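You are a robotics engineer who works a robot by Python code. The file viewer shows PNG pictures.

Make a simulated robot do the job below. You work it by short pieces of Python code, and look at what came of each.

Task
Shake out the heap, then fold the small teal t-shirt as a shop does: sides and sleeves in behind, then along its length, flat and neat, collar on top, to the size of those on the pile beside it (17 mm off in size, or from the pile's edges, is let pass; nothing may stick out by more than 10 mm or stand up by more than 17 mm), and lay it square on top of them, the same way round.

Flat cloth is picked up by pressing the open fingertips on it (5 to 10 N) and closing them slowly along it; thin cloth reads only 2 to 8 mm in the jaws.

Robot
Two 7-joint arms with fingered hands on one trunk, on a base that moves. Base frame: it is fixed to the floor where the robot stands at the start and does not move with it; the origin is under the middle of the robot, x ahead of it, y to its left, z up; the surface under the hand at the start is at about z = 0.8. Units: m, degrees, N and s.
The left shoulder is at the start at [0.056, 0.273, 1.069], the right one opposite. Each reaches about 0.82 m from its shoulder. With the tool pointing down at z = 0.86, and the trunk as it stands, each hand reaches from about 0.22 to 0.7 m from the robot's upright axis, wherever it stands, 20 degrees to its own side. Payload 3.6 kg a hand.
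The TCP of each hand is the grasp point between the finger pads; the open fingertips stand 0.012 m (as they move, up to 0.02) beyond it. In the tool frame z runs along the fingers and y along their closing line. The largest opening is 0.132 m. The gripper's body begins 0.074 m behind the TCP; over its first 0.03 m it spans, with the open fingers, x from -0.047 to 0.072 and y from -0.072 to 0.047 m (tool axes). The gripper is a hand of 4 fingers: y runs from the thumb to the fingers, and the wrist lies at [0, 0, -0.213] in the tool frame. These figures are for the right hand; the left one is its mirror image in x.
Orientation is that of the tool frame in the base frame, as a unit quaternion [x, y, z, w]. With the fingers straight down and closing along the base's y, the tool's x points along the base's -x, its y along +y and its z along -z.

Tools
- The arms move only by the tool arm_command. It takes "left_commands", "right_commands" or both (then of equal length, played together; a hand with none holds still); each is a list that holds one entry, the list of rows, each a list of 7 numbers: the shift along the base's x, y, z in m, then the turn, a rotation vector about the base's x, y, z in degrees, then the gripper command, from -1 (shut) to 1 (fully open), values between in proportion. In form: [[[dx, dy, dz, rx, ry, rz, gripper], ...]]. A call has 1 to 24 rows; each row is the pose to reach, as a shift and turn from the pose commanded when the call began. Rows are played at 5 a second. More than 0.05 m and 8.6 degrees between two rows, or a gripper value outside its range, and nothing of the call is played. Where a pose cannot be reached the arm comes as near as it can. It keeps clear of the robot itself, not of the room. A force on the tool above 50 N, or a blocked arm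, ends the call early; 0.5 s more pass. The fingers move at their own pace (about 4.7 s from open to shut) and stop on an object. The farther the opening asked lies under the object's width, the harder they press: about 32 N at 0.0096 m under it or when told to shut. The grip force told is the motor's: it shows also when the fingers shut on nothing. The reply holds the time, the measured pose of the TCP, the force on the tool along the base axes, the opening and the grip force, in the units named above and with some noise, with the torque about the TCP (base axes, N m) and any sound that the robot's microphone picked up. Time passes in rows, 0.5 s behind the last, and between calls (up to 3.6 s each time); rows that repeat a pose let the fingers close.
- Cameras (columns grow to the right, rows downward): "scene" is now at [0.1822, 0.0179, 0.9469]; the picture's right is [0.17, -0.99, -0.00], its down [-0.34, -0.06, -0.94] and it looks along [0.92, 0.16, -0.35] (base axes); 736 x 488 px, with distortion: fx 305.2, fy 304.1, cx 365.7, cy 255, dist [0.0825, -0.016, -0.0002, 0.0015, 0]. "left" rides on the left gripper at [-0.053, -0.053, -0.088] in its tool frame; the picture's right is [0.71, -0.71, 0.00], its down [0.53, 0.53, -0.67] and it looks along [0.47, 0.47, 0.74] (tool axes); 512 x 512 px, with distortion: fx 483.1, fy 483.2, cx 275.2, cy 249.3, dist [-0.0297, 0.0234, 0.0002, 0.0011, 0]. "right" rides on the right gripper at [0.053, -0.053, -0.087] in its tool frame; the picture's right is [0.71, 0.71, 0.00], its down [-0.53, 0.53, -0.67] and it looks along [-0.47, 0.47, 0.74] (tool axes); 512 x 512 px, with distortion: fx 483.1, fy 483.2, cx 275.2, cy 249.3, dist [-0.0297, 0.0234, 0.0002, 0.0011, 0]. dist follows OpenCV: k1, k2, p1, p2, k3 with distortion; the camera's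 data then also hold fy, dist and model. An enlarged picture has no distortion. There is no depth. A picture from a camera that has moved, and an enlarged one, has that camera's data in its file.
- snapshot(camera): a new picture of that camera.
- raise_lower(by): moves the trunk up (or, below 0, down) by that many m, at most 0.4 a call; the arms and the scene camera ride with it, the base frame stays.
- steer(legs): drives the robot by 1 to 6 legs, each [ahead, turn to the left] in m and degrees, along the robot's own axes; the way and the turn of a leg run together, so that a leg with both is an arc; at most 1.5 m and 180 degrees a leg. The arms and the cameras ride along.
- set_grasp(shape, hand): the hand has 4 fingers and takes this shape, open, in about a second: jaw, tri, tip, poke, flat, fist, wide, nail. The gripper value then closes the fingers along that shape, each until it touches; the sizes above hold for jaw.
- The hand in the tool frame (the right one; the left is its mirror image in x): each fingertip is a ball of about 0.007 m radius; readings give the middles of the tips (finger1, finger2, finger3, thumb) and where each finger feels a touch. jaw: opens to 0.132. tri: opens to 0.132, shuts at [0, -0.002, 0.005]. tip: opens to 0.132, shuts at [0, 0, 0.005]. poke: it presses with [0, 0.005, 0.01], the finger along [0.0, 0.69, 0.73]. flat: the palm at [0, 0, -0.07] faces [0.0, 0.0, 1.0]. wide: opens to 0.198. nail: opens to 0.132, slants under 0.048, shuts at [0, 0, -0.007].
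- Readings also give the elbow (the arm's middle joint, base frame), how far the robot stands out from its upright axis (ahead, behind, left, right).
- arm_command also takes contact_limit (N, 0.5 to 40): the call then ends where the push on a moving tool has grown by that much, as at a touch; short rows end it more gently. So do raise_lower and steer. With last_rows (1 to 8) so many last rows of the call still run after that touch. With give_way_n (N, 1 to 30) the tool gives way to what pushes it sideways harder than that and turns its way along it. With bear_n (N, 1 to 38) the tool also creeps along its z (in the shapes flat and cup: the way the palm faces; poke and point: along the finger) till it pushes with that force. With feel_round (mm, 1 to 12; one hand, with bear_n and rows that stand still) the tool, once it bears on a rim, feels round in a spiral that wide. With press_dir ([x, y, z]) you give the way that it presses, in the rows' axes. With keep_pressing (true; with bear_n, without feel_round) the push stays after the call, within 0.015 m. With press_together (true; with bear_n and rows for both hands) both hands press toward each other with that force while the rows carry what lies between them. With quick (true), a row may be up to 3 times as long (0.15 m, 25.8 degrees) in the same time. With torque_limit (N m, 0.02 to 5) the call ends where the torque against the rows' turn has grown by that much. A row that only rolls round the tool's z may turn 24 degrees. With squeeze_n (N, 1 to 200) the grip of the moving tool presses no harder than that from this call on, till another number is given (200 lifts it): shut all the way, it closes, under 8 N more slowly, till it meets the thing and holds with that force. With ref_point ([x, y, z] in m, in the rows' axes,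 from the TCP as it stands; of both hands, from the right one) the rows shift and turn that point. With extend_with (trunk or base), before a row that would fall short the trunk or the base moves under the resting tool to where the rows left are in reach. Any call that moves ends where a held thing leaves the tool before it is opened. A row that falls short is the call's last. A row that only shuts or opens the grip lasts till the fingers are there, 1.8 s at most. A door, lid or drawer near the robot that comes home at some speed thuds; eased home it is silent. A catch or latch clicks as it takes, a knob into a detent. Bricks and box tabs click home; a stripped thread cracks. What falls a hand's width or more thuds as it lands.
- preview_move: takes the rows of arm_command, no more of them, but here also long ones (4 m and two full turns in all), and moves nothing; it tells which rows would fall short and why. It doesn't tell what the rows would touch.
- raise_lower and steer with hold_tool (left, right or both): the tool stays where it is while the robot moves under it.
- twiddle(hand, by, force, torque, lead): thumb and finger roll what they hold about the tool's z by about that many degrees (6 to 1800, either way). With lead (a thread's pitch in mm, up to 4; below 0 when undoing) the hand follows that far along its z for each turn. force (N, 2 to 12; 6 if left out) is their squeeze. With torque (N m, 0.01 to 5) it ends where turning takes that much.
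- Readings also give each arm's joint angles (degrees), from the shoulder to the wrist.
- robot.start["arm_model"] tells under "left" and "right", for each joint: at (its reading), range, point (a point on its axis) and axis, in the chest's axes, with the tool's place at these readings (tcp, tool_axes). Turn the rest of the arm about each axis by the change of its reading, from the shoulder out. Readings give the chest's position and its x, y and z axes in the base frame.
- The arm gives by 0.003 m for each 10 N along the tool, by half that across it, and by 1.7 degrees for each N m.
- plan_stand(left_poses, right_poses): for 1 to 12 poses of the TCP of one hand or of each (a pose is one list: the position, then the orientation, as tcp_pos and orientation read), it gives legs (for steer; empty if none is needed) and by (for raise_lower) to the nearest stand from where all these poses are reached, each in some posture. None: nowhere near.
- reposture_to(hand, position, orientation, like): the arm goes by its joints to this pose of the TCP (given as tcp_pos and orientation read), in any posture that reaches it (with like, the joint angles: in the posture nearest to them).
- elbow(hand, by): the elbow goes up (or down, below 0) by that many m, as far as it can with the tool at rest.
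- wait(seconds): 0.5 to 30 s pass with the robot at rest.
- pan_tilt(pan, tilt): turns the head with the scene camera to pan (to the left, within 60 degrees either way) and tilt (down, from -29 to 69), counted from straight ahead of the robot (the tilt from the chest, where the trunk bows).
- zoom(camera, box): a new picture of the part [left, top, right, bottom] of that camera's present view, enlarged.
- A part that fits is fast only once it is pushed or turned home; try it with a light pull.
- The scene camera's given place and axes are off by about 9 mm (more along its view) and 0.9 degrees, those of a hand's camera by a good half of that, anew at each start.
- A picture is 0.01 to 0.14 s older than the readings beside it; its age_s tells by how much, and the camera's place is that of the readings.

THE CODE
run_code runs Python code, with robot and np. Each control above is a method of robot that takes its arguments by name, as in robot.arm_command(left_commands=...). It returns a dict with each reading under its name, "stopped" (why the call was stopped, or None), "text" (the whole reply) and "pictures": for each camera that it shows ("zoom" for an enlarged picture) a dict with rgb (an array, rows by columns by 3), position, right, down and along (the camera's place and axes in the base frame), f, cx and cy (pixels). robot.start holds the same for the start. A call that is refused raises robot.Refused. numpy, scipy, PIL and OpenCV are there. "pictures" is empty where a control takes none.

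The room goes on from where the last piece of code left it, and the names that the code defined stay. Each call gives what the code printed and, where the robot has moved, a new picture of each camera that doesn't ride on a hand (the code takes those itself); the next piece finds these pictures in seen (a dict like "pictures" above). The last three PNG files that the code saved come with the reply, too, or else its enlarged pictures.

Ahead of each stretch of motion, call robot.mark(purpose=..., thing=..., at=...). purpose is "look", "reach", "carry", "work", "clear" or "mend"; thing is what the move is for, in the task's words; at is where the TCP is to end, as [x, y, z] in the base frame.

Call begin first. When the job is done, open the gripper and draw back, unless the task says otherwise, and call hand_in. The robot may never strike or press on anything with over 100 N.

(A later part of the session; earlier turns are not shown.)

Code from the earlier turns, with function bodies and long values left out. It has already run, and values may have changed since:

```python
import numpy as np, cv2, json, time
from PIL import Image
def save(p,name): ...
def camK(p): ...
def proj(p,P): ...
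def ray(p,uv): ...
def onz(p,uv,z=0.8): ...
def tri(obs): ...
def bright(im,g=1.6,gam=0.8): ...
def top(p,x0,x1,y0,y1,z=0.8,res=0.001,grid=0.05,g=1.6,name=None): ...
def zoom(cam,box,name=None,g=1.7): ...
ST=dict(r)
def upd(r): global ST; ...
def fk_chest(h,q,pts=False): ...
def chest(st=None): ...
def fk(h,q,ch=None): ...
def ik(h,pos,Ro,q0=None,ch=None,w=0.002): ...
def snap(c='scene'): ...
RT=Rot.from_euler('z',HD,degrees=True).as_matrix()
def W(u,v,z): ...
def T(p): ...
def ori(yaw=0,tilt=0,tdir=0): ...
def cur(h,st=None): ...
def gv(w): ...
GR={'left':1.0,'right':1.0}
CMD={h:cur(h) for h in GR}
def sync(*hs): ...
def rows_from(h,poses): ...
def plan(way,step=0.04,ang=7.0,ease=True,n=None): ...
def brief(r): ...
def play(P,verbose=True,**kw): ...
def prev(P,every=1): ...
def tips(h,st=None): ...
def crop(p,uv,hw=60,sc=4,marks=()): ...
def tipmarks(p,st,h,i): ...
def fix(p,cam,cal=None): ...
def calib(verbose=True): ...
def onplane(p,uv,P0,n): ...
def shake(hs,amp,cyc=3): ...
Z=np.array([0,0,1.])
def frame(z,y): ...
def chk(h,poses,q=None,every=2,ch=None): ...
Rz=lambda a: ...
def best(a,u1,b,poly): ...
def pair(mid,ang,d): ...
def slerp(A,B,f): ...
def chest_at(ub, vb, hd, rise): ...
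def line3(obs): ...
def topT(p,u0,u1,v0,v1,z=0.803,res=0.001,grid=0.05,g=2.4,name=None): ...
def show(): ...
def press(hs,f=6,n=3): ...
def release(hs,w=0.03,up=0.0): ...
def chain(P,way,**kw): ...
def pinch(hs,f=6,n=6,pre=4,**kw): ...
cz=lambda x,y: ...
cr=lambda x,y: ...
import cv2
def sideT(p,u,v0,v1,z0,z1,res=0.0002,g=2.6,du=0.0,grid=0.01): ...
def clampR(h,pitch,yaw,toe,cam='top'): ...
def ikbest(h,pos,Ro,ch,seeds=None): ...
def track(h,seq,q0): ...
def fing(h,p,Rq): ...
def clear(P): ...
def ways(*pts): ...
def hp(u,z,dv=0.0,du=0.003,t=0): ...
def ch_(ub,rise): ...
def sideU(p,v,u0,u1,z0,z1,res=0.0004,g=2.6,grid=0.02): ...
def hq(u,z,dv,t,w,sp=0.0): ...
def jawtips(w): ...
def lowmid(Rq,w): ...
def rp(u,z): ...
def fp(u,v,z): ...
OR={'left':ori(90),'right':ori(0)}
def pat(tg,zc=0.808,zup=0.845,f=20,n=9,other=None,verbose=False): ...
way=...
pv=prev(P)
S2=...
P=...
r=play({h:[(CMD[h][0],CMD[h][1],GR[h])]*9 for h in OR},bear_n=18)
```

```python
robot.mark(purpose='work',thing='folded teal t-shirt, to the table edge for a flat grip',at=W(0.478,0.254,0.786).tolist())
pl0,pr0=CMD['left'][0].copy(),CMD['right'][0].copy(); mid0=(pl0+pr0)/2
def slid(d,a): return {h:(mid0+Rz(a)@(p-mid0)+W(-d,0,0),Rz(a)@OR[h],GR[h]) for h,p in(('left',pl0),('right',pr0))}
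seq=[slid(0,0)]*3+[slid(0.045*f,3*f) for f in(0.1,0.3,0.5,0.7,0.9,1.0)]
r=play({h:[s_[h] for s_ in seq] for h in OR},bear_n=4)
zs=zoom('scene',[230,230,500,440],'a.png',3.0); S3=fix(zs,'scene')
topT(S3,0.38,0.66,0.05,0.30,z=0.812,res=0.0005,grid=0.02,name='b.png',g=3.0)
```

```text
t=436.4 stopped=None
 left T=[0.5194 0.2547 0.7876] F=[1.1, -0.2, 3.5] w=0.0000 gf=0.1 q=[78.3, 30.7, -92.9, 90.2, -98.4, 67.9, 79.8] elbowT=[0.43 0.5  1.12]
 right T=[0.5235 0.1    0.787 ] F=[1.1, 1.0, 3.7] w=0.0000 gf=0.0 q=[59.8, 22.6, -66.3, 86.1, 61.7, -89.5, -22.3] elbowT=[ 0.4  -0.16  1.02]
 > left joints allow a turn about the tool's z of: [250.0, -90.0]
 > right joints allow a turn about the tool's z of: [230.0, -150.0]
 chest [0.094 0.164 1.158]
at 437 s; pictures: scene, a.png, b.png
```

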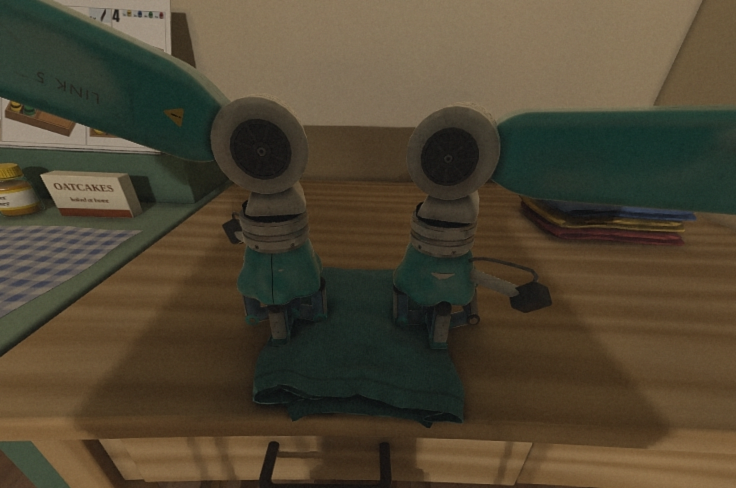

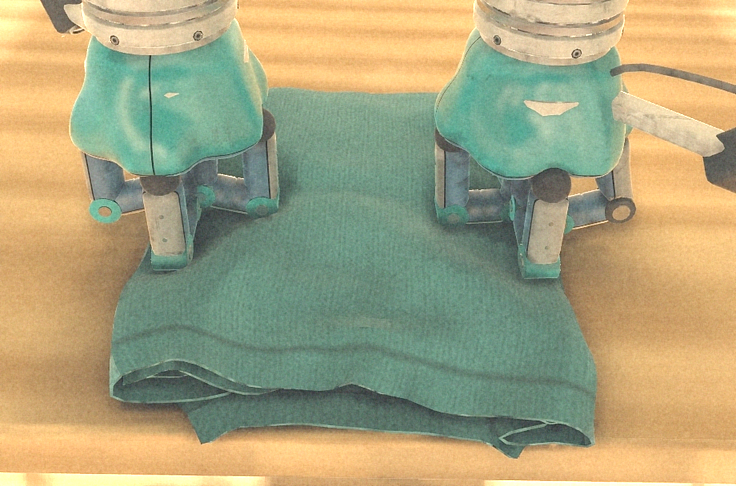

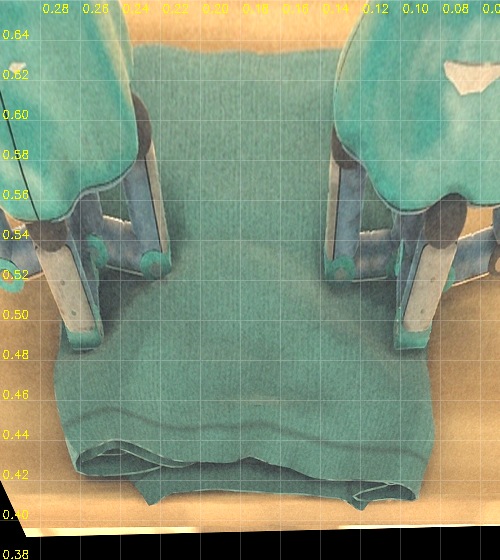

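```python
seq=[slid(0.045+0.05*f,3+1*f) for f in(0.1,0.3,0.5,0.7,0.9,1.0)]
for h in OR: 
    dz=CMD[h][0][2]-seq[0][h][0][2]
    for s_ in seq: s_[h]=(s_[h][0]+Z*dz,s_[h][1],s_[h][2])
r=play({h:[s_[h] for s_ in seq] for h in OR},bear_n=4)
zs=zoom('scene',[200,270,530,488],'a.png',3.0)
robot.mark(purpose='clear',thing='folded teal t-shirt',at=W(0.47,0.27,0.88).tolist())
P=plan({'left':[(CMD['left'][0]+Z*0.03,CMD['left'][1],GR['left']),(W(0.475,0.28,0.89),ori(112,12,10),GR['left'])],
        'right':[(CMD['right'][0]+Z*0.03,CMD['right'][1],GR['right']),(W(0.475,0.07,0.89),ori(20,12,20),GR['right'])]},step=0.016)
r=play(P)
zs=zoom('scene',[200,270,530,488],'b.png',3.0); S3=fix(zs,'scene')
topT(S3,0.33,0.62,0.05,0.30,z=0.812,res=0.0005,grid=0.02,name='c.png',g=3.0)
```

```text
t=438.2 stopped=None
 left T=[0.4679 0.2533 0.7868] F=[1.4, 0.3, 4.8] w=0.0000 gf=0.1 q=[77.5, 32.8, -94.4, 102.6, -104.6, 68.0, 92.2] elbowT=[0.43 0.52 1.12]
 right T=[0.4749 0.1014 0.7867] F=[1.4, 0.2, 4.0] w=0.0000 gf=0.0 q=[56.5, 24.6, -67.6, 97.4, 59.9, -91.7, -15.2] elbowT=[ 0.39 -0.18  1.01]
 > left joints allow a turn about the tool's z of: [260.0, -110.0]
 > right joints allow a turn about the tool's z of: [210.0, -160.0]
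 chest [0.094 0.164 1.158]
t=440.4 stopped=None
 left T=[0.4743 0.2804 0.8884] F=[0.2, -0.1, 0.2] w=0.0000 gf=0.1 q=[86.5, 42.5, -89.6, 120.1, -108.0, 77.2, 120.2] elbowT=[0.43 0.55 1.18]
 right T=[0.4742 0.0691 0.8882] F=[0.0, 0.2, -0.2] w=0.0000 gf=0.1 q=[61.9, 37.2, -62.7, 120.1, 60.7, -95.0, -21.9] elbowT=[ 0.4  -0.23  1.06]
 > left joints allow a turn about the tool's z of: [300.0, -70.0]
 > right joints allow a turn about the tool's z of: [210.0, -160.0]
 chest [0.094 0.164 1.156]
at 440 s; pictures: scene, a.png, b.png, c.png
```

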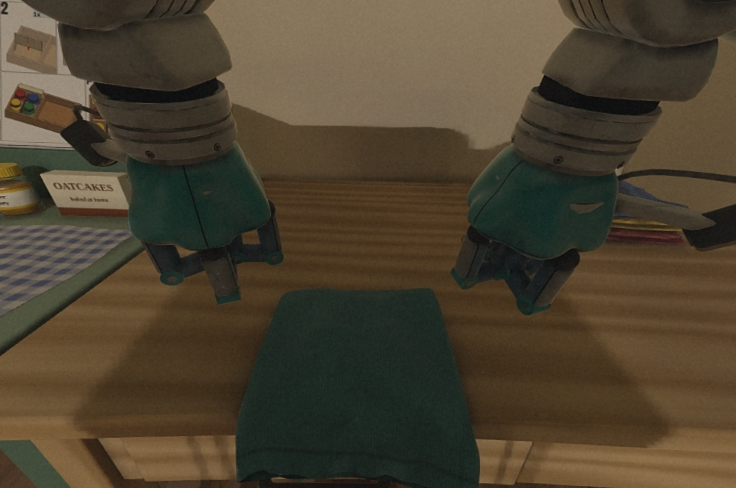

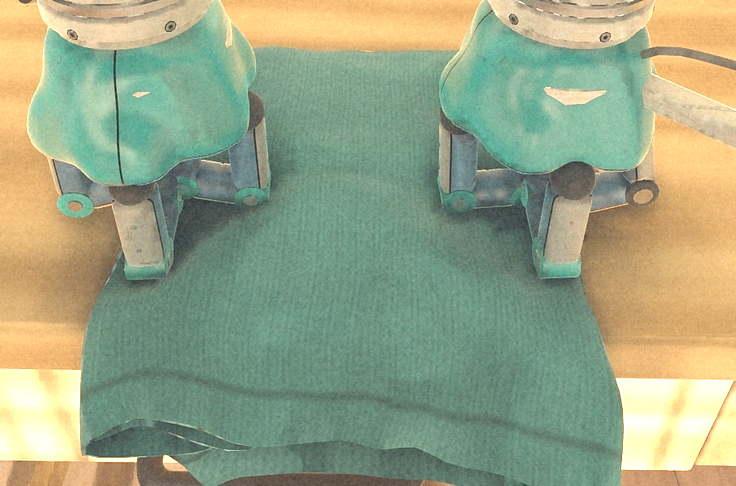

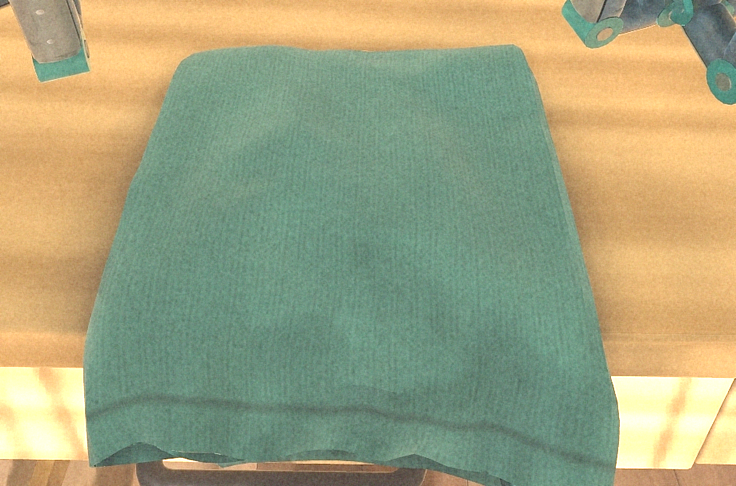

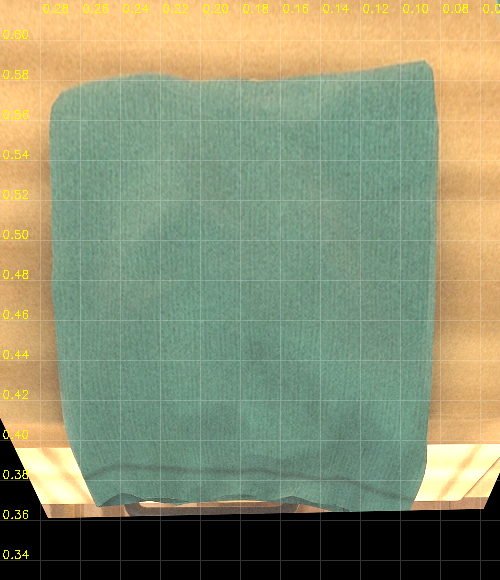

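```python
TOE={'left':-24,'right':30}; CAM={'left':'top','right':'out'}
HALF=0.063
def pk(u,v,z,pitch,yaw,g=-1,half=None):
    """both clamp poses about a mid point; yaw 0: left hand at +v"""
    e=Rz(yaw)@np.array([0,half or HALF,0]); m=np.array([u,v,z])
    return {'left':(W(*(m+e)),clampR('left',pitch,yaw,TOE['left'],CAM['left']),g),'right':(W(*(m-e)),clampR('right',pitch,yaw,TOE['right'],CAM['right']),g)}
c1=chest_at(-0.16,0.163,0,0.115); c2=chest_at(0.25,-0.12,-32,0.115); c3=chest_at(0.25,-0.12,-32,0.06)
seqs=[('up',pk(0.27,0.175,0.86,50,0),c1),('pre',pk(0.335,0.175,0.80,22,0),c1),('clamp',pk(0.39,0.175,0.807,22,0),c1),('l1',pk(0.40,0.175,0.90,45,0),c1),('l2',pk(0.41,0.18,1.02,70,0),c1),('l3',pk(0.39,0.30,1.07,78,-28),c1),('l4',pk(0.358,0.451,1.08,82,-58),c1),
      ('hang',pk(0.842,-0.15,1.08,82,-90),c2),('d1',pk(0.842,-0.19,1.02,86,-90),c2),('d2',pk(0.842,-0.26,0.96,93,-90),c2),('end',pk(0.842,-0.33,0.895,103,-90),c2),('end3',pk(0.842,-0.33,0.895,103,-90),c3)]
for h in OR:
    print(h); print('\n'.join(track(h,[(n_,a[h][0],a[h][1],c) for n_,a,c in seqs],ST[h+'_joint angles'])))
```

```text
left
up     q=[  99.   12. -110.  103. -118.   91.   82.] e=0.0000/0.0 elbow=[0.19 0.37 1.19] wrist=[0.14 0.15 1.01]
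pre    q=[  88.   -2. -127.   81. -139.   96.   98.] e=0.0000/0.0 elbow=[0.17 0.33 1.1 ] wrist=[0.15 0.15 0.87]
clamp  q=[  88.   -1. -127.   71. -139.   87.   91.] e=0.0000/0.0 elbow=[0.17 0.33 1.1 ] wrist=[0.21 0.15 0.88]
l1     q=[ 101.   14. -111.   81. -119.   81.   64.] e=0.0000/0.0 elbow=[0.19 0.38 1.2 ] wrist=[0.26 0.15 1.04]
l2     q=[107.  20. -94.  65. -94.  92.  24.] e=0.0000/0.0 elbow=[0.19 0.4  1.25] wrist=[0.34 0.16 1.2 ]
l3     q=[107.  45. -92.  84. -94.  85. -10.] e=0.0000/0.0 elbow=[0.17 0.53 1.29] wrist=[0.34 0.3  1.26]
l4     q=[103.  69. -90.  95. -93.  74. -53.] e=0.0000/0.0 elbow=[0.1  0.64 1.28] wrist=[0.32 0.46 1.27]
hang   q=[103.  70. -90.  95. -93.  74. -53.] e=0.0000/0.0 elbow=[0.72 0.15 1.28] wrist=[ 0.82 -0.12  1.27]
d1     q=[ 99.  59. -93.  90. -97.  72. -49.] e=0.0000/0.0 elbow=[0.74 0.1  1.26] wrist=[ 0.82 -0.18  1.21]
d2     q=[ 96.  40. -96.  70. -98.  74. -51.] e=0.0000/0.0 elbow=[ 0.73 -0.    1.22] wrist=[ 0.82 -0.27  1.15]
end    q=[ 89.   3. -94.  11. -99.  77. -76.] e=0.0022/0.7 elbow=[ 0.63 -0.15  1.13] wrist=[ 0.82 -0.37  1.08]
end3   q=[ 96.  13. -93.  28. -98.  83. -70.] e=0.0000/0.0 elbow=[ 0.67 -0.13  1.12] wrist=[ 0.82 -0.37  1.08]
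right
up     q=[ 53.  44. -74. 123.  20. -57. -46.] e=0.0000/0.0 elbow=[ 0.11 -0.28  1.03] wrist=[0.15 0.01 1.  ]
pre    q=[ 37.  35. -73. 101. -30. -40. -38.] e=0.0000/0.0 elbow=[ 0.06 -0.25  0.95] wrist=[0.16 0.01 0.87]
clamp  q=[ 43.  33. -72.  92. -26. -34. -37.] e=0.0000/0.0 elbow=[ 0.09 -0.24  0.96] wrist=[0.22 0.01 0.88]
l1     q=[ 71.  44. -81. 101.  32. -38. -49.] e=0.0000/0.0 elbow=[ 0.16 -0.25  1.1 ] wrist=[0.27 0.01 1.03]
l2     q=[ 80.  41. -61.  86.  85. -63. -80.] e=0.0000/0.0 elbow=[ 0.18 -0.22  1.15] wrist=[0.35 0.01 1.19]
l3     q=[ 94.  23. -64.  83.  73. -74. -29.] e=0.0000/0.0 elbow=[ 0.2  -0.11  1.2 ] wrist=[0.28 0.17 1.25]
l4     q=[116. -18. -64.  33.  71. -79.  -3.] e=0.0000/0.0 elbow=[0.1  0.11 1.23] wrist=[0.2  0.38 1.26]
hang   q=[116. -18. -64.  33.  71. -79.  -3.] e=0.0000/0.0 elbow=[ 0.44 -0.3   1.23] wrist=[ 0.67 -0.12  1.26]
d1     q=[103.  -8. -69.  51.  67. -75.   4.] e=0.0000/0.0 elbow=[ 0.46 -0.37  1.19] wrist=[ 0.67 -0.18  1.2 ]
d2     q=[ 91.   3. -71.  63.  64. -67.   5.] e=0.0000/0.0 elbow=[ 0.45 -0.45  1.15] wrist=[ 0.67 -0.27  1.14]
end    q=[ 79.  12. -70.  64.  67. -56.  -5.] e=0.0000/0.0 elbow=[ 0.42 -0.51  1.1 ] wrist=[ 0.67 -0.37  1.07]
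end3   q=[ 84.  15. -67.  69.  70. -61.  -3.] e=0.0000/0.0 elbow=[ 0.42 -0.52  1.07] wrist=[ 0.67 -0.37  1.07]
at 440 s; pictures: none, as the robot has not moved
```

```python
l=snap('left'); Image.fromarray(bright(l['rgb'],1.8)).save('c.png')
robot.mark(purpose='reach',thing='open end of the folded teal t-shirt',at=W(0.392,0.238,0.807).tolist())
r=upd(robot.steer(legs=[[-0.25,0]])); brief(r); sync()
r=upd(robot.set_grasp(shape='jaw',hand='left')); r=upd(robot.set_grasp(shape='jaw',hand='right')); GR['left']=GR['right']=1.0
print(r['left_width'],r['right_width'],T([*r['robot x, y, heading'][:2],0]),r['robot x, y, heading'],r['stands out'])
l=snap('left'); r_=snap('right')
Image.fromarray(np.hstack([bright(l['rgb'],1.8),bright(r_['rgb'],1.8)])).save('a.png')
zs=zoom('scene',[300,200,430,287],'b.png',3.0); S4=fix(zs,'scene')
```

```text
t=442.9 stopped=None
 left T=[0.2225 0.2801 0.8884] F=[0.0, 0.4, 0.4] w=0.0000 gf=0.0 q=[86.5, 42.5, -89.6, 120.1, -108.0, 77.2, 120.1] elbowT=[0.17 0.55 1.18]
 right T=[0.2231 0.069  0.8884] F=[0.3, 0.0, -0.2] w=0.0000 gf=0.0 q=[61.9, 37.1, -62.7, 120.0, 60.7, -95.0, -21.9] elbowT=[ 0.15 -0.23  1.06]
 chest [-0.158  0.163  1.157]
0.1321 0.1281 [-0.16361961  0.15950195  0.        ] [-0.1828, 0.1371, 7.9] [0.46, 0.26, 0.45, 0.46]
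at 445 s; pictures: scene, c.png, a.png, b.png
```

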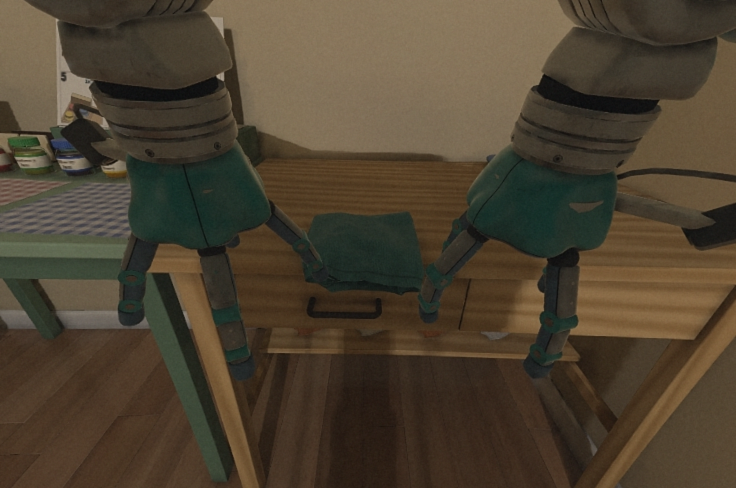

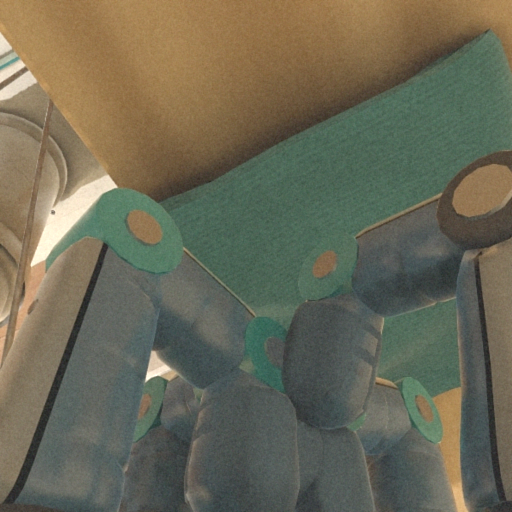

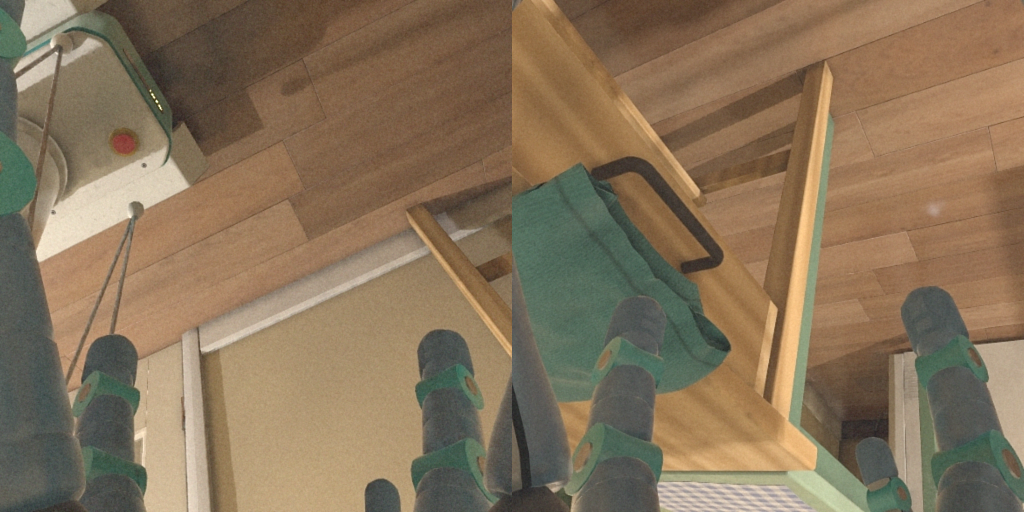

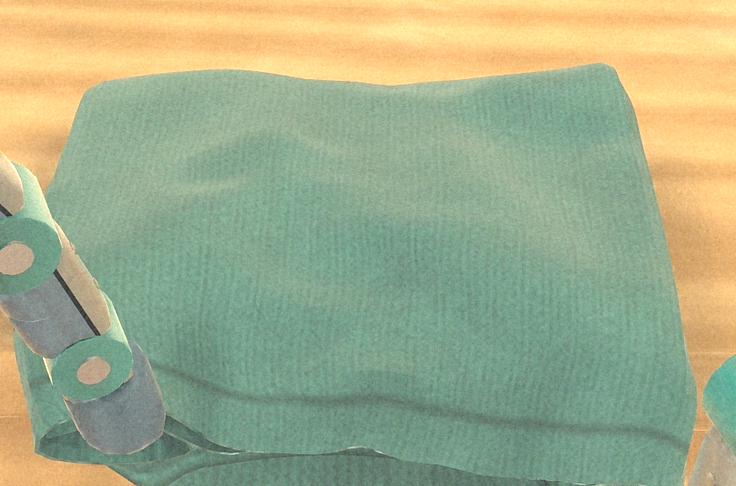

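```python
r=upd(robot.pan_tilt(pan=0,tilt=64))
s=snap('scene'); Image.fromarray(bright(s['rgb'],2.2)).save('a.png')
l=snap('left'); Image.fromarray(cv2.resize(bright(l['rgb'],2.0),(1024,1024))).save('b.png')
```

```text
at 446 s; pictures: scene, a.png, b.png
```

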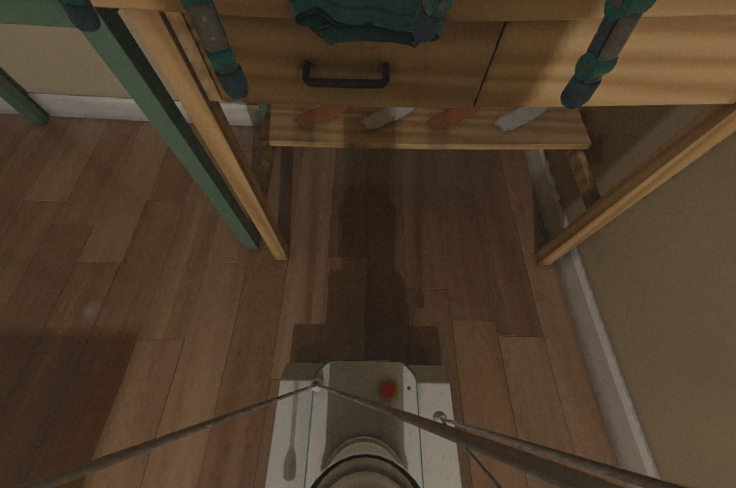

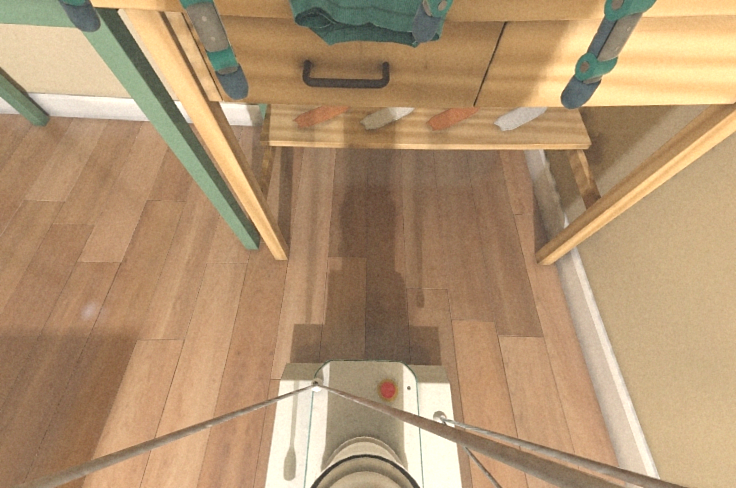

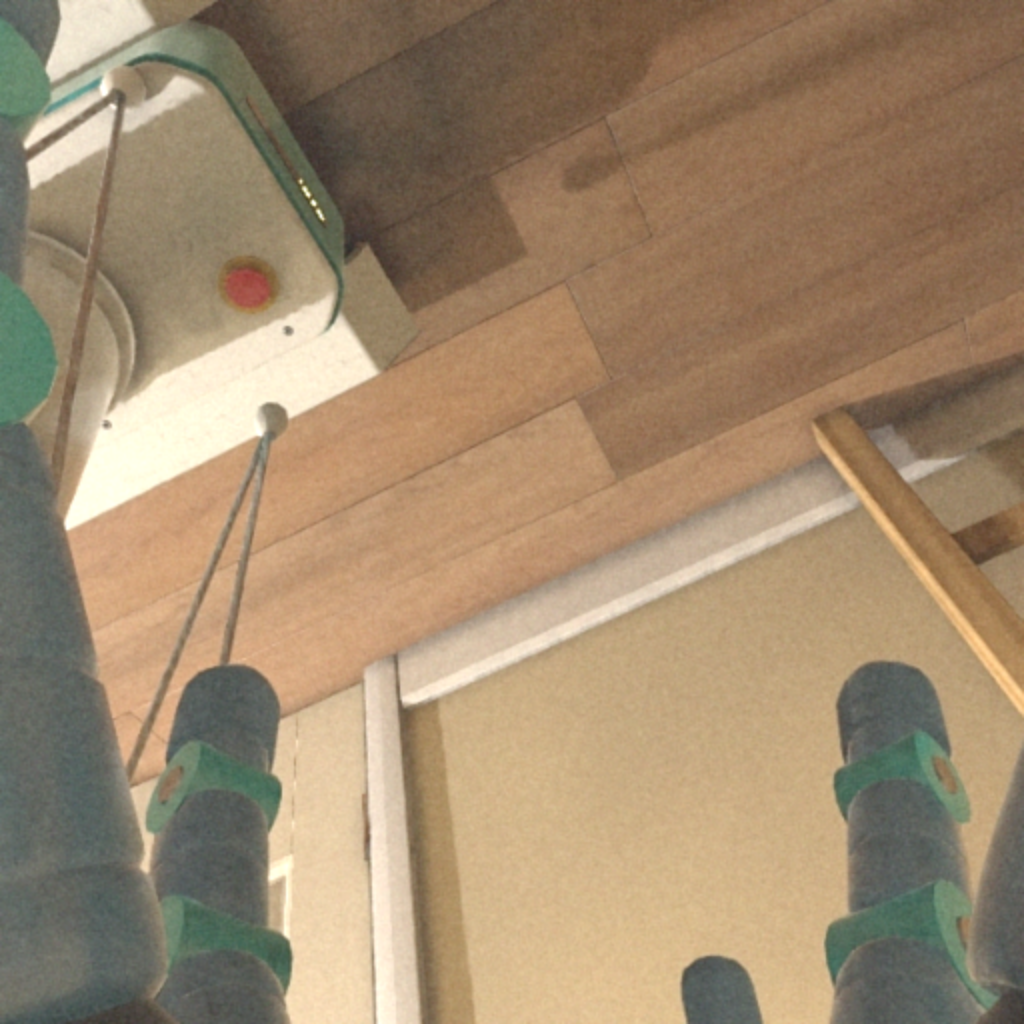

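```python
S=fix(s,'scene'); L=fix(l,'left'); b0=T([*ST['robot x, y, heading'][:2],0])
def pl_(p,a,b):
    c,v=ray(p,[a,b]); n=np.cross(v[0],v[1]); n/=np.linalg.norm(n); return n,n@c
def rod(A,B):
    out=[]
    for z in(0.5,0.65,0.78,0.9):
        X=np.linalg.solve(np.array([A[0],B[0],[0,0,1]]),[A[1],B[1],z]); out.append((T(X)-b0).round(3).tolist())
    return out
h_=lambda *p:tuple(np.array(p)/2)
print('anchorL',(T(tri([(S,(317,385)),(L,h_(120,88))])[0])-b0).round(3),'anchorR',(T(tri([(S,(440,417)),(L,h_(272,419))])[0])-b0).round(3))
print('A',rod(pl_(S,(322,387),(600,472)),pl_(L,h_(118,100),h_(58,470))))
print('B',rod(pl_(S,(310,387),(40,482)),pl_(L,h_(112,100),h_(28,155))))
print('C',rod(pl_(S,(445,420),(680,485)),pl_(L,h_(266,440),h_(228,660))))
print('D',rod(pl_(S,(468,450),(498,486)),pl_(L,h_(260,440),h_(130,780))))
print('leg foot',T(onz(S,[(538,260),(552,264)],0)).round(3).tolist(),T(onz(L,[h_(812,422),h_(840,408)],0)).round(3).tolist())
print('skirting',T(onz(S,[(556,270),(635,475)],0)).round(3).tolist(),T(onz(L,[h_(400,655),h_(810,425)],0)).round(3).tolist())
print('wall',T(onz(S,[(580,260),(660,478)],0.09)).round(3).tolist())
print('base',(T(onz(S,[(292,326),(438,327),(280,380),(450,383)],0.0))-b0).round(3).tolist())
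```

```text
anchorL [0.182 0.115 0.257] anchorR [ 0.129 -0.152  0.255]
A [[0.161, 0.051, 0.5], [0.147, 0.008, 0.65], [0.135, -0.029, 0.78], [0.123, -0.063, 0.9]]
B [[0.152, 0.131, 0.5], [0.132, 0.141, 0.65], [0.114, 0.15, 0.78], [0.099, 0.158, 0.9]]
C [[0.121, -0.146, 0.5], [0.117, -0.146, 0.65], [0.113, -0.146, 0.78], [0.109, -0.147, 0.9]]
D [[0.067, -0.159, 0.5], [-0.075, -0.254, 0.65], [-0.198, -0.336, 0.78], [-0.311, -0.412, 0.9]]
leg foot [[0.472, -0.442, -0.0], [0.458, -0.486, -0.0]] [[0.443, -0.434, 0.0], [0.482, -0.432, 0.0]]
skirting [[0.435, -0.494, -0.0], [-0.139, -0.532, 0.0]] [[-0.185, -0.508, 0.0], [0.44, -0.437, 0.0]]
wall [[0.431, -0.516, 0.09], [-0.132, -0.523, 0.09]]
base [[0.373, 0.246, -0.0], [0.382, -0.229, 0.0], [0.212, 0.259, 0.0], [0.217, -0.249, 0.0]]
at 446 s; pictures: none, as the robot has not moved
```

```python
def corners(ub,vb,hd):
    return np.array([np.array([ub,vb,0])+Rz(hd)@np.array([a,b,0]) for a,b in((0.255,0.245),(0.255,-0.245),(-0.26,-0.245),(-0.26,0.245))])[:,:2]
for hd,vb in((-30,-0.125),(-35,-0.115),(-40,-0.11),(-45,-0.105),(-40,-0.08)):
    ch=chest_at(0.21,vb,hd,0.07); row=[]
    for h,u,toes in(('left',0.905,(-24,-30,-36)),('right',0.779,(30,36,42))):
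        for toe in toes:
            q=np.array([100,60,-90,90,-93,74,-53] if h=='left' else [116,-10,-90,40,95,-75,-10],float); w=0; q4=99; q2=99; el=9
            for v,z,pt in((-0.155,1.07,84),(-0.26,0.96,90),(-0.33,0.895,96)):
                q,e,ea=ik(h,W(u,v,z),clampR(h,pt,-90,toe,CAM[h]),q,ch); w=max(w,e); q4=min(q4,q[3]); q2=min(q2,q[1]); el=min(el,T(fk(h,q,ch)[2][3])[1])
            row.append('%s%d:%.0fmm/q4 %.0f/q2 %.0f/el %.2f'%(h[0],toe,w*1000,q4,q2,el))
    print(hd,vb,'FR',corners(0.21,vb,hd)[1].round(3),'\n   ',' | '.join(row))
```

```text
-30 -0.125 FR [ 0.308 -0.465] 
    l-24:5mm/q4 11/q2 7/el -0.14 | l-30:0mm/q4 23/q2 11/el -0.12 | l-36:0mm/q4 37/q2 17/el -0.10 | r30:9mm/q4 15/q2 -20/el -0.47 | r36:0mm/q4 17/q2 -20/el -0.48 | r42:0mm/q4 40/q2 -10/el -0.50
-35 -0.115 FR [ 0.278 -0.462] 
    l-24:0mm/q4 29/q2 19/el -0.11 | l-30:0mm/q4 41/q2 24/el -0.10 | l-36:0mm/q4 49/q2 26/el -0.09 | r30:17mm/q4 19/q2 -20/el -0.43 | r36:7mm/q4 21/q2 -20/el -0.45 | r42:0mm/q4 28/q2 -18/el -0.47
-40 -0.11 FR [ 0.248 -0.462] 
    l-24:0mm/q4 46/q2 32/el -0.09 | l-30:0mm/q4 54/q2 34/el -0.09 | l-36:0mm/q4 60/q2 35/el -0.08 | r30:26mm/q4 12/q2 -20/el -0.35 | r36:16mm/q4 26/q2 -20/el -0.41 | r42:8mm/q4 28/q2 -20/el -0.43
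-45 -0.105 FR [ 0.217 -0.459] 
    l-24:0mm/q4 57/q2 42/el -0.08 | l-30:0mm/q4 63/q2 43/el -0.08 | l-36:0mm/q4 68/q2 44/el -0.08 | r30:35mm/q4 11/q2 -20/el -0.34 | r36:26mm/q4 12/q2 -20/el -0.34 | r42:18mm/q4 32/q2 -20/el -0.40
-40 -0.08 FR [ 0.248 -0.432] 
    l-24:0mm/q4 27/q2 21/el -0.11 | l-30:0mm/q4 40/q2 26/el -0.09 | l-36:0mm/q4 47/q2 28/el -0.08 | r30:20mm/q4 11/q2 -20/el -0.34 | r36:10mm/q4 21/q2 -20/el -0.40 | r42:1mm/q4 23/q2 -20/el -0.42
at 446 s; pictures: none, as the robot has not moved
```

```python
TOE={'left':-27,'right':31}
r=upd(robot.pan_tilt(pan=0,tilt=38))
g75=gv(0.075)
P=plan(ways(pk(0.265,0.175,0.85,48,0,g75,0.09),pk(0.315,0.175,0.797,22,0,g75)),step=0.02,ang=6)
print(len(P['left'])); pv=prev(P)
if 'every row is in reach' in pv['text']:
    r=play(P)
    print(T(tips('left')).round(3),T(tips('right')).round(3))
    l=snap('left'); r_=snap('right')
    Image.fromarray(np.hstack([bright(l['rgb'],2.0),bright(r_['rgb'],2.0)])).save('a.png')
    s=snap('scene'); c=proj(fix(s,'scene'),[W(0.39,0.175,0.80)])[0]
    zs=zoom('scene',[int(c[0]-90),int(c[1]-60),int(c[0]+90),int(c[1]+60)],'b.png',3.0)
```

```text
17
every row is in reach
left fingertips at the last pose, as now bent (base frame): [[0.278, 0.325, 0.85], [0.239, 0.319, 0.756], [0.293, 0.234, 0.738], [0.332, 0.239, 0.834]]
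right fingertips at the last pose, as now bent (base frame): [[0.312, 0.111, 0.737], [0.253, 0.193, 0.757], [0.291, 0.198, 0.853], [0.351, 0.116, 0.833]]
t=451.3 stopped=None
 left T=[0.3147 0.2384 0.7968] F=[0.1, 0.3, 0.6] w=0.0750 gf=0.1 q=[87.1, -4.3, -126.4, 79.9, -136.2, 98.7, 98.0] elbowT=[0.16 0.32 1.1 ]
 right T=[0.3152 0.1121 0.7969] F=[0.0, 0.0, 0.0] w=0.0748 gf=0.1 q=[32.2, 35.0, -69.4, 103.7, -30.5, -38.8, -42.4] elbowT=[ 0.04 -0.26  0.93]
 > left joints allow a turn about the tool's z of: [0.0, -90.0]
 > right joints allow a turn about the tool's z of: [160.0, -160.0]
 chest [-0.158  0.163  1.156]
[[0.318 0.27  0.828]
 [0.294 0.268 0.772]
 [0.32  0.213 0.761]
 [0.344 0.213 0.819]] [[0.323 0.087 0.761]
 [0.293 0.141 0.772]
 [0.316 0.142 0.83 ]
 [0.346 0.088 0.818]]
at 451 s; pictures: scene, a.png, b.png
```

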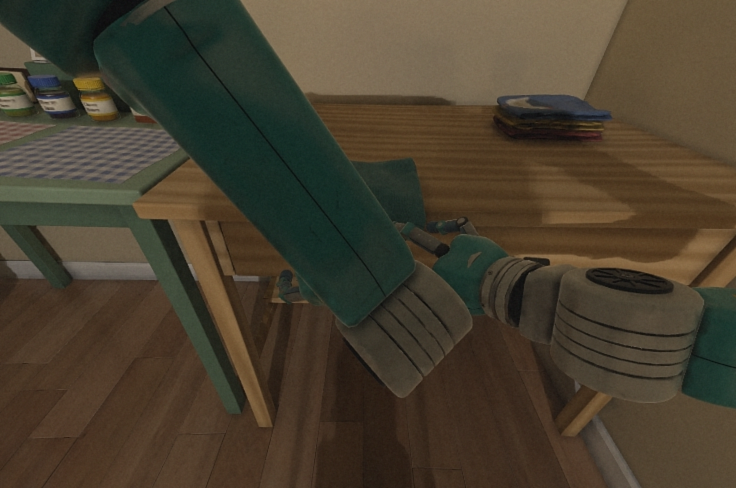

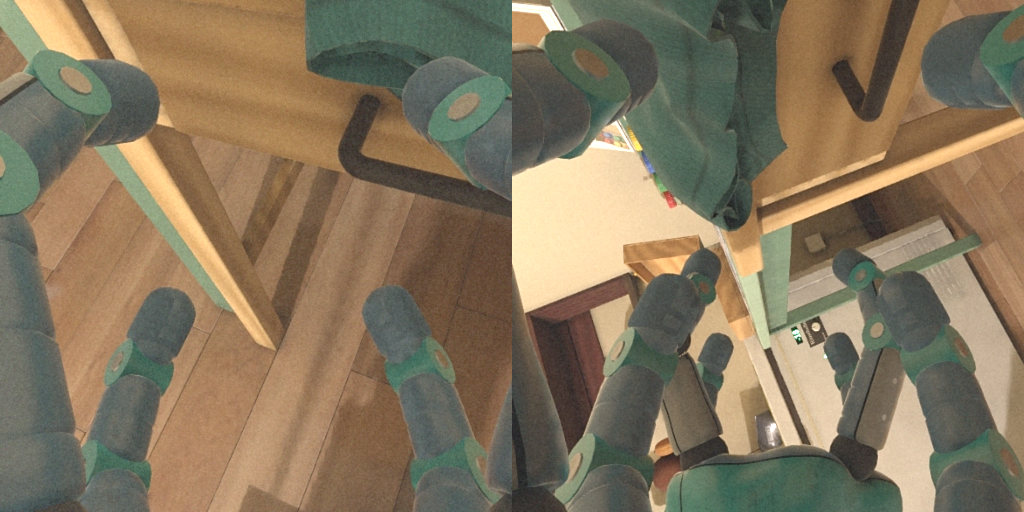

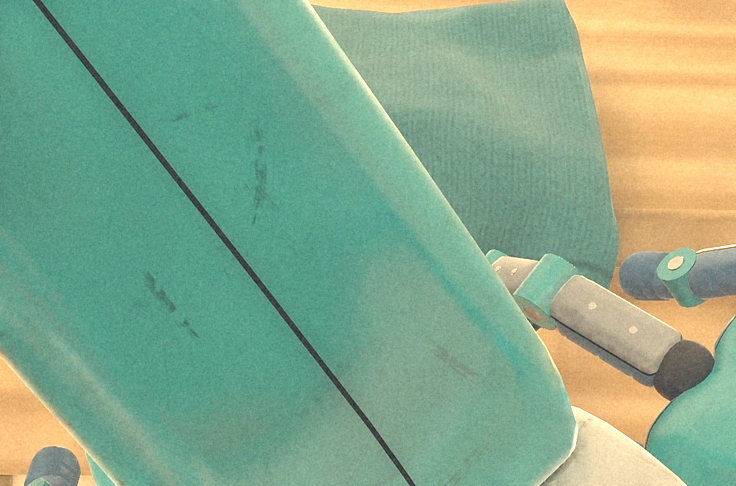

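```python
L=fix(l,'left'); Rr=fix(r_,'right')
X,e=tri([(L,(308,68)),(Rr,(218,229))]); print('hem corner L',T(X).round(4),e)
print(T(L['position']).round(3),T(Rr['position']).round(3))
def onv(p,uv,v):
    c,d=ray(p,uv); c=T(c); d=T(d); return c+d*((v-c[1])/d[:,1:2])
print('collar tip L',onv(Rr,[(275,146)],0.226).round(3),'neck',onv(Rr,[(265,60)],0.175).round(3),'hem mid',onv(Rr,[(222,40)],0.175).round(3))
print('table edge',onv(Rr,[(252,207),(245,245)],0.45).round(3))
a=sideU(Rr,0.227,0.33,0.45,0.76,0.85,res=0.0002,g=2.6,grid=0.01); b=sideU(Rr,0.255,0.33,0.45,0.76,0.85,res=0.0002,g=2.6,grid=0.01)
Image.fromarray(np.hstack([a,b])).save('a.png')
zoom('scene',[390,190,480,250],'b.png',3.0)
```

```text
hem corner L [0.3672 0.2503 0.8032] [0.0037057565054932017, 0.0037057565054931475]
[0.272 0.2   0.894] [0.282 0.014 0.813]
collar tip L [[0.391 0.226 0.765]] neck [[0.402 0.175 0.765]] hem mid [[0.418 0.175 0.778]]
table edge [[0.454 0.45  0.76 ]
 [0.42  0.45  0.781]]
at 451 s; pictures: a.png, b.png
```

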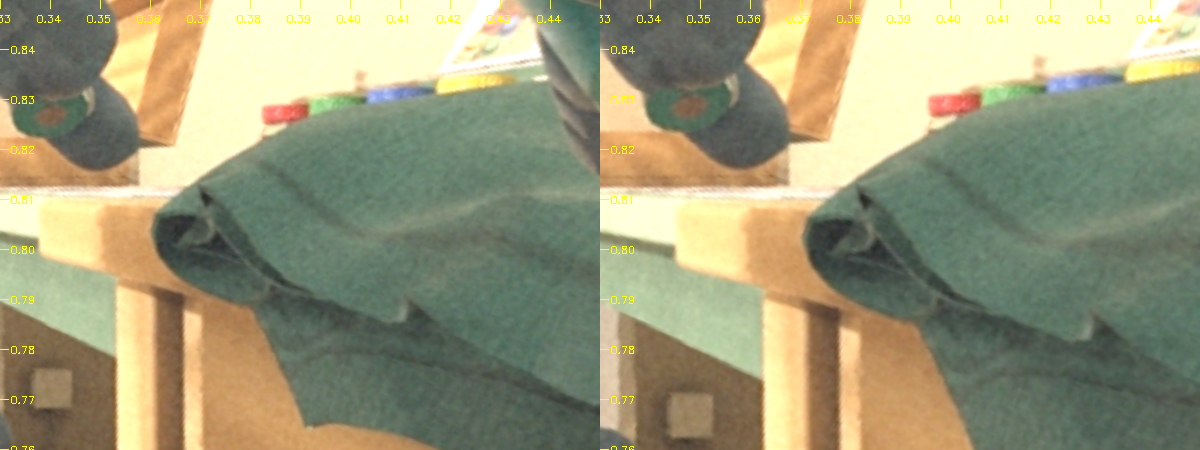

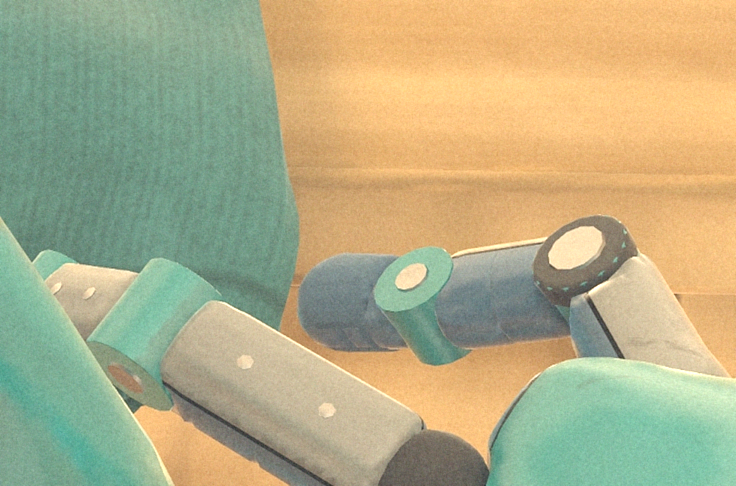

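```python
VC=0.174
def scoop(u,x,z,w,pitch,toeL,toeR):
    """pose that puts the inner lower fingertip at (u, VC+-x, z)"""
    out={}
    for h,sg,toe in(('left',1,toeL),('right',-1,toeR)):
        Rq=clampR(h,pitch,0,toe,CAM[h]); t=T(jawtips(w)@Rq.T); lo=np.argsort(t[:,2])[:2]; i=lo[np.argmin(sg*t[lo,1])]
        out[h]=(W(u,VC+sg*x,z)-RT@t[i],Rq,gv(w))
    return out
A=scoop(0.36,0.049,0.745,0.132,9,0,4); B=scoop(0.406,0.049,0.746,0.132,9,0,4); C=scoop(0.404,0.049,0.768,0.108,9,0,4)
D=scoop(0.398,0.048,0.783,0.08,9,0,4); F=scoop(0.397,0.046,0.792,0.052,10,-3,6)
G=pk(0.395,VC,0.810,14,0,gv(0.034))
ch=chest()
for h in OR:
    print(h); print('\n'.join(track(h,[(n_,a[h][0],a[h][1],ch) for n_,a in zip('ABCDFG',(A,B,C,D,F,G))],ST[h+'_joint angles'])))
    for a in(B,F,G): print(T(a[h][0]+jawtips((a[h][2]+1)/2*0.132)@a[h][1].T).round(3).tolist())
P=plan(ways(A,B),step=0.014,ang=4); print(len(P['left'])); pv=prev(P)
```

```text
left
A      q=[  89.    1. -144.   89. -161.   91.  117.] e=0.0060/4.3 elbow=[0.17 0.35 1.11] wrist=[0.15 0.25 0.84]
B      q=[  89.    2. -144.   80. -161.   82.  114.] e=0.0064/5.0 elbow=[0.18 0.36 1.11] wrist=[0.2  0.25 0.84]
C      q=[  91.    2. -144.   82. -161.   83.  115.] e=0.0048/3.7 elbow=[0.18 0.35 1.12] wrist=[0.2  0.25 0.85]
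D      q=[  92.    1. -144.   84. -161.   84.  116.] e=0.0032/2.4 elbow=[0.18 0.35 1.13] wrist=[0.19 0.24 0.85]
F      q=[  92.   -0. -143.   82. -159.   85.  114.] e=0.0000/0.0 elbow=[0.17 0.34 1.12] wrist=[0.19 0.23 0.85]
G      q=[  85.   -8. -132.   60. -139.   90.   94.] e=0.0000/0.0 elbow=[0.15 0.31 1.08] wrist=[0.21 0.14 0.86]
[[0.406, 0.223, 0.746], [0.406, 0.326, 0.746], [0.422, 0.326, 0.848], [0.422, 0.223, 0.848]]
[[0.397, 0.22, 0.792], [0.395, 0.267, 0.792], [0.403, 0.267, 0.838], [0.405, 0.22, 0.838]]
[[0.403, 0.224, 0.791], [0.388, 0.254, 0.794], [0.396, 0.254, 0.827], [0.411, 0.224, 0.824]]
right
A      q=[ 30.  22. -67.  89. -50. -62. -38.] e=0.0000/0.0 elbow=[ 0.03 -0.19  0.9 ] wrist=[0.16 0.06 0.83]
B      q=[ 35.  20. -65.  80. -48. -57. -36.] e=0.0000/0.0 elbow=[ 0.06 -0.18  0.91] wrist=[0.2  0.06 0.83]
C      q=[ 35.  19. -64.  83. -46. -59. -39.] e=0.0000/0.0 elbow=[ 0.06 -0.18  0.91] wrist=[0.2  0.07 0.84]
D      q=[ 35.  18. -65.  84. -46. -61. -40.] e=0.0000/0.0 elbow=[ 0.06 -0.17  0.91] wrist=[0.19 0.08 0.85]
F      q=[ 36.  18. -65.  84. -45. -60. -41.] e=0.0000/0.0 elbow=[ 0.06 -0.17  0.91] wrist=[0.19 0.08 0.85]
G      q=[ 38.  30. -66.  87. -43. -29. -32.] e=0.0000/0.0 elbow=[ 0.07 -0.23  0.94] wrist=[0.22 0.   0.85]
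[[0.413, 0.022, 0.745], [0.406, 0.125, 0.746], [0.422, 0.125, 0.848], [0.429, 0.022, 0.847]]
[[0.402, 0.082, 0.791], [0.397, 0.128, 0.792], [0.405, 0.128, 0.838], [0.41, 0.082, 0.837]]
[[0.404, 0.099, 0.79], [0.387, 0.128, 0.795], [0.395, 0.128, 0.828], [0.412, 0.099, 0.823]]
12
left hand would fall short: row 9, 10, 11, 12 (row 9: joint 3, 5 at its end (1 is at the shoulder); short by 0.013 m and 1.0 degrees; another posture of the arm reaches the last pose; with extend_with the robot looks for a place from which the rows are in reach)
left fingertips at the last pose, as now bent (base frame): [[0.377, 0.357, 0.827], [0.366, 0.356, 0.766], [0.374, 0.294, 0.766], [0.384, 0.295, 0.828]]
right fingertips at the last pose, as now bent (base frame): [[0.406, 0.095, 0.765], [0.394, 0.156, 0.766], [0.403, 0.157, 0.827], [0.415, 0.096, 0.826]]
at 451 s; pictures: scene
```

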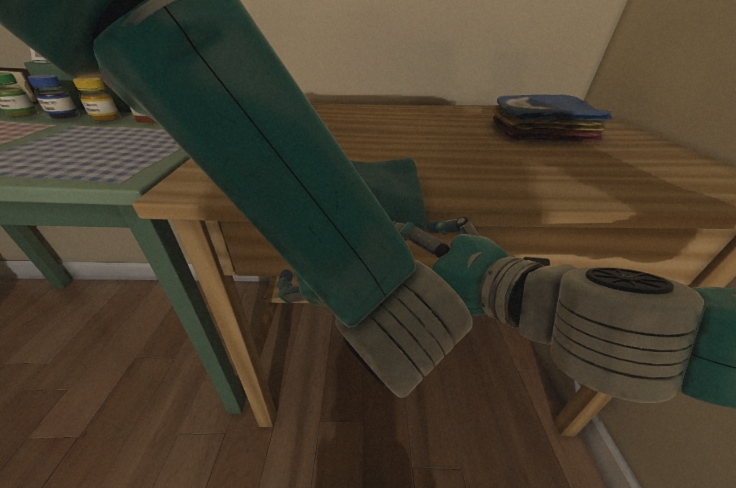

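```python
A=scoop(0.352,0.049,0.746,0.132,14,-19,2); B=scoop(0.406,0.049,0.746,0.132,13,-18,0); C=scoop(0.404,0.049,0.768,0.108,12,-17,2)
D=scoop(0.397,0.048,0.783,0.08,12,-16,8); F=scoop(0.394,0.046,0.792,0.052,12,-18,17)
F['left']=scoop(0.400,0.046,0.792,0.052,12,-18,17)['left']
G=pk(0.395,VC,0.810,14,0,gv(0.034))
Pall=plan(ways(A,B,C,D,F,G),step=0.02,ang=6); pv=prev(Pall)
P=plan(ways(A),step=0.012,ang=4); P={h:P[h]+P[h][-1:] for h in P}; P=chain(P,ways(B),step=0.012); print(len(P['left']))
if 'every row is in reach' in pv['text']:
    r=play(P)
    print(T(tips('left')).round(3),T(tips('right')).round(3))
    l=snap('left'); r_=snap('right')
    Image.fromarray(np.hstack([bright(l['rgb'],2.0),bright(r_['rgb'],2.0)])).save('a.png')
    zs=zoom('scene',[270,150,470,283],'b.png',3.0)
```

```text
every row is in reach
left fingertips at the last pose, as now bent (base frame): [[0.356, 0.316, 0.842], [0.34, 0.314, 0.782], [0.375, 0.262, 0.775], [0.39, 0.263, 0.836]]
right fingertips at the last pose, as now bent (base frame): [[0.393, 0.138, 0.775], [0.355, 0.187, 0.782], [0.37, 0.189, 0.843], [0.407, 0.14, 0.835]]
16
t=454.9 stopped=None
 left T=[0.3974 0.2712 0.8009] F=[0.5, -0.2, 0.0] w=0.1315 gf=0.0 q=[86.4, 0.8, -135.4, 74.8, -150.4, 88.0, 103.4] elbowT=[0.17 0.35 1.1 ]
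 right T=[0.413  0.0734 0.7972] F=[0.0, -0.2, 0.0] w=0.1313 gf=0.1 q=[34.8, 17.7, -62.1, 81.5, -41.6, -61.0, -43.3] elbowT=[ 0.06 -0.17  0.91]
 > left joints allow a turn about the tool's z of: [30.0, -80.0]
 > right joints allow a turn about the tool's z of: [160.0, -200.0]
 chest [-0.158  0.163  1.155]
[[0.399 0.322 0.853]
 [0.375 0.322 0.753]
 [0.407 0.224 0.746]
 [0.429 0.223 0.847]] [[0.407 0.022 0.747]
 [0.406 0.125 0.745]
 [0.429 0.126 0.846]
 [0.43  0.022 0.846]]
at 455 s; pictures: scene, a.png, b.png
```

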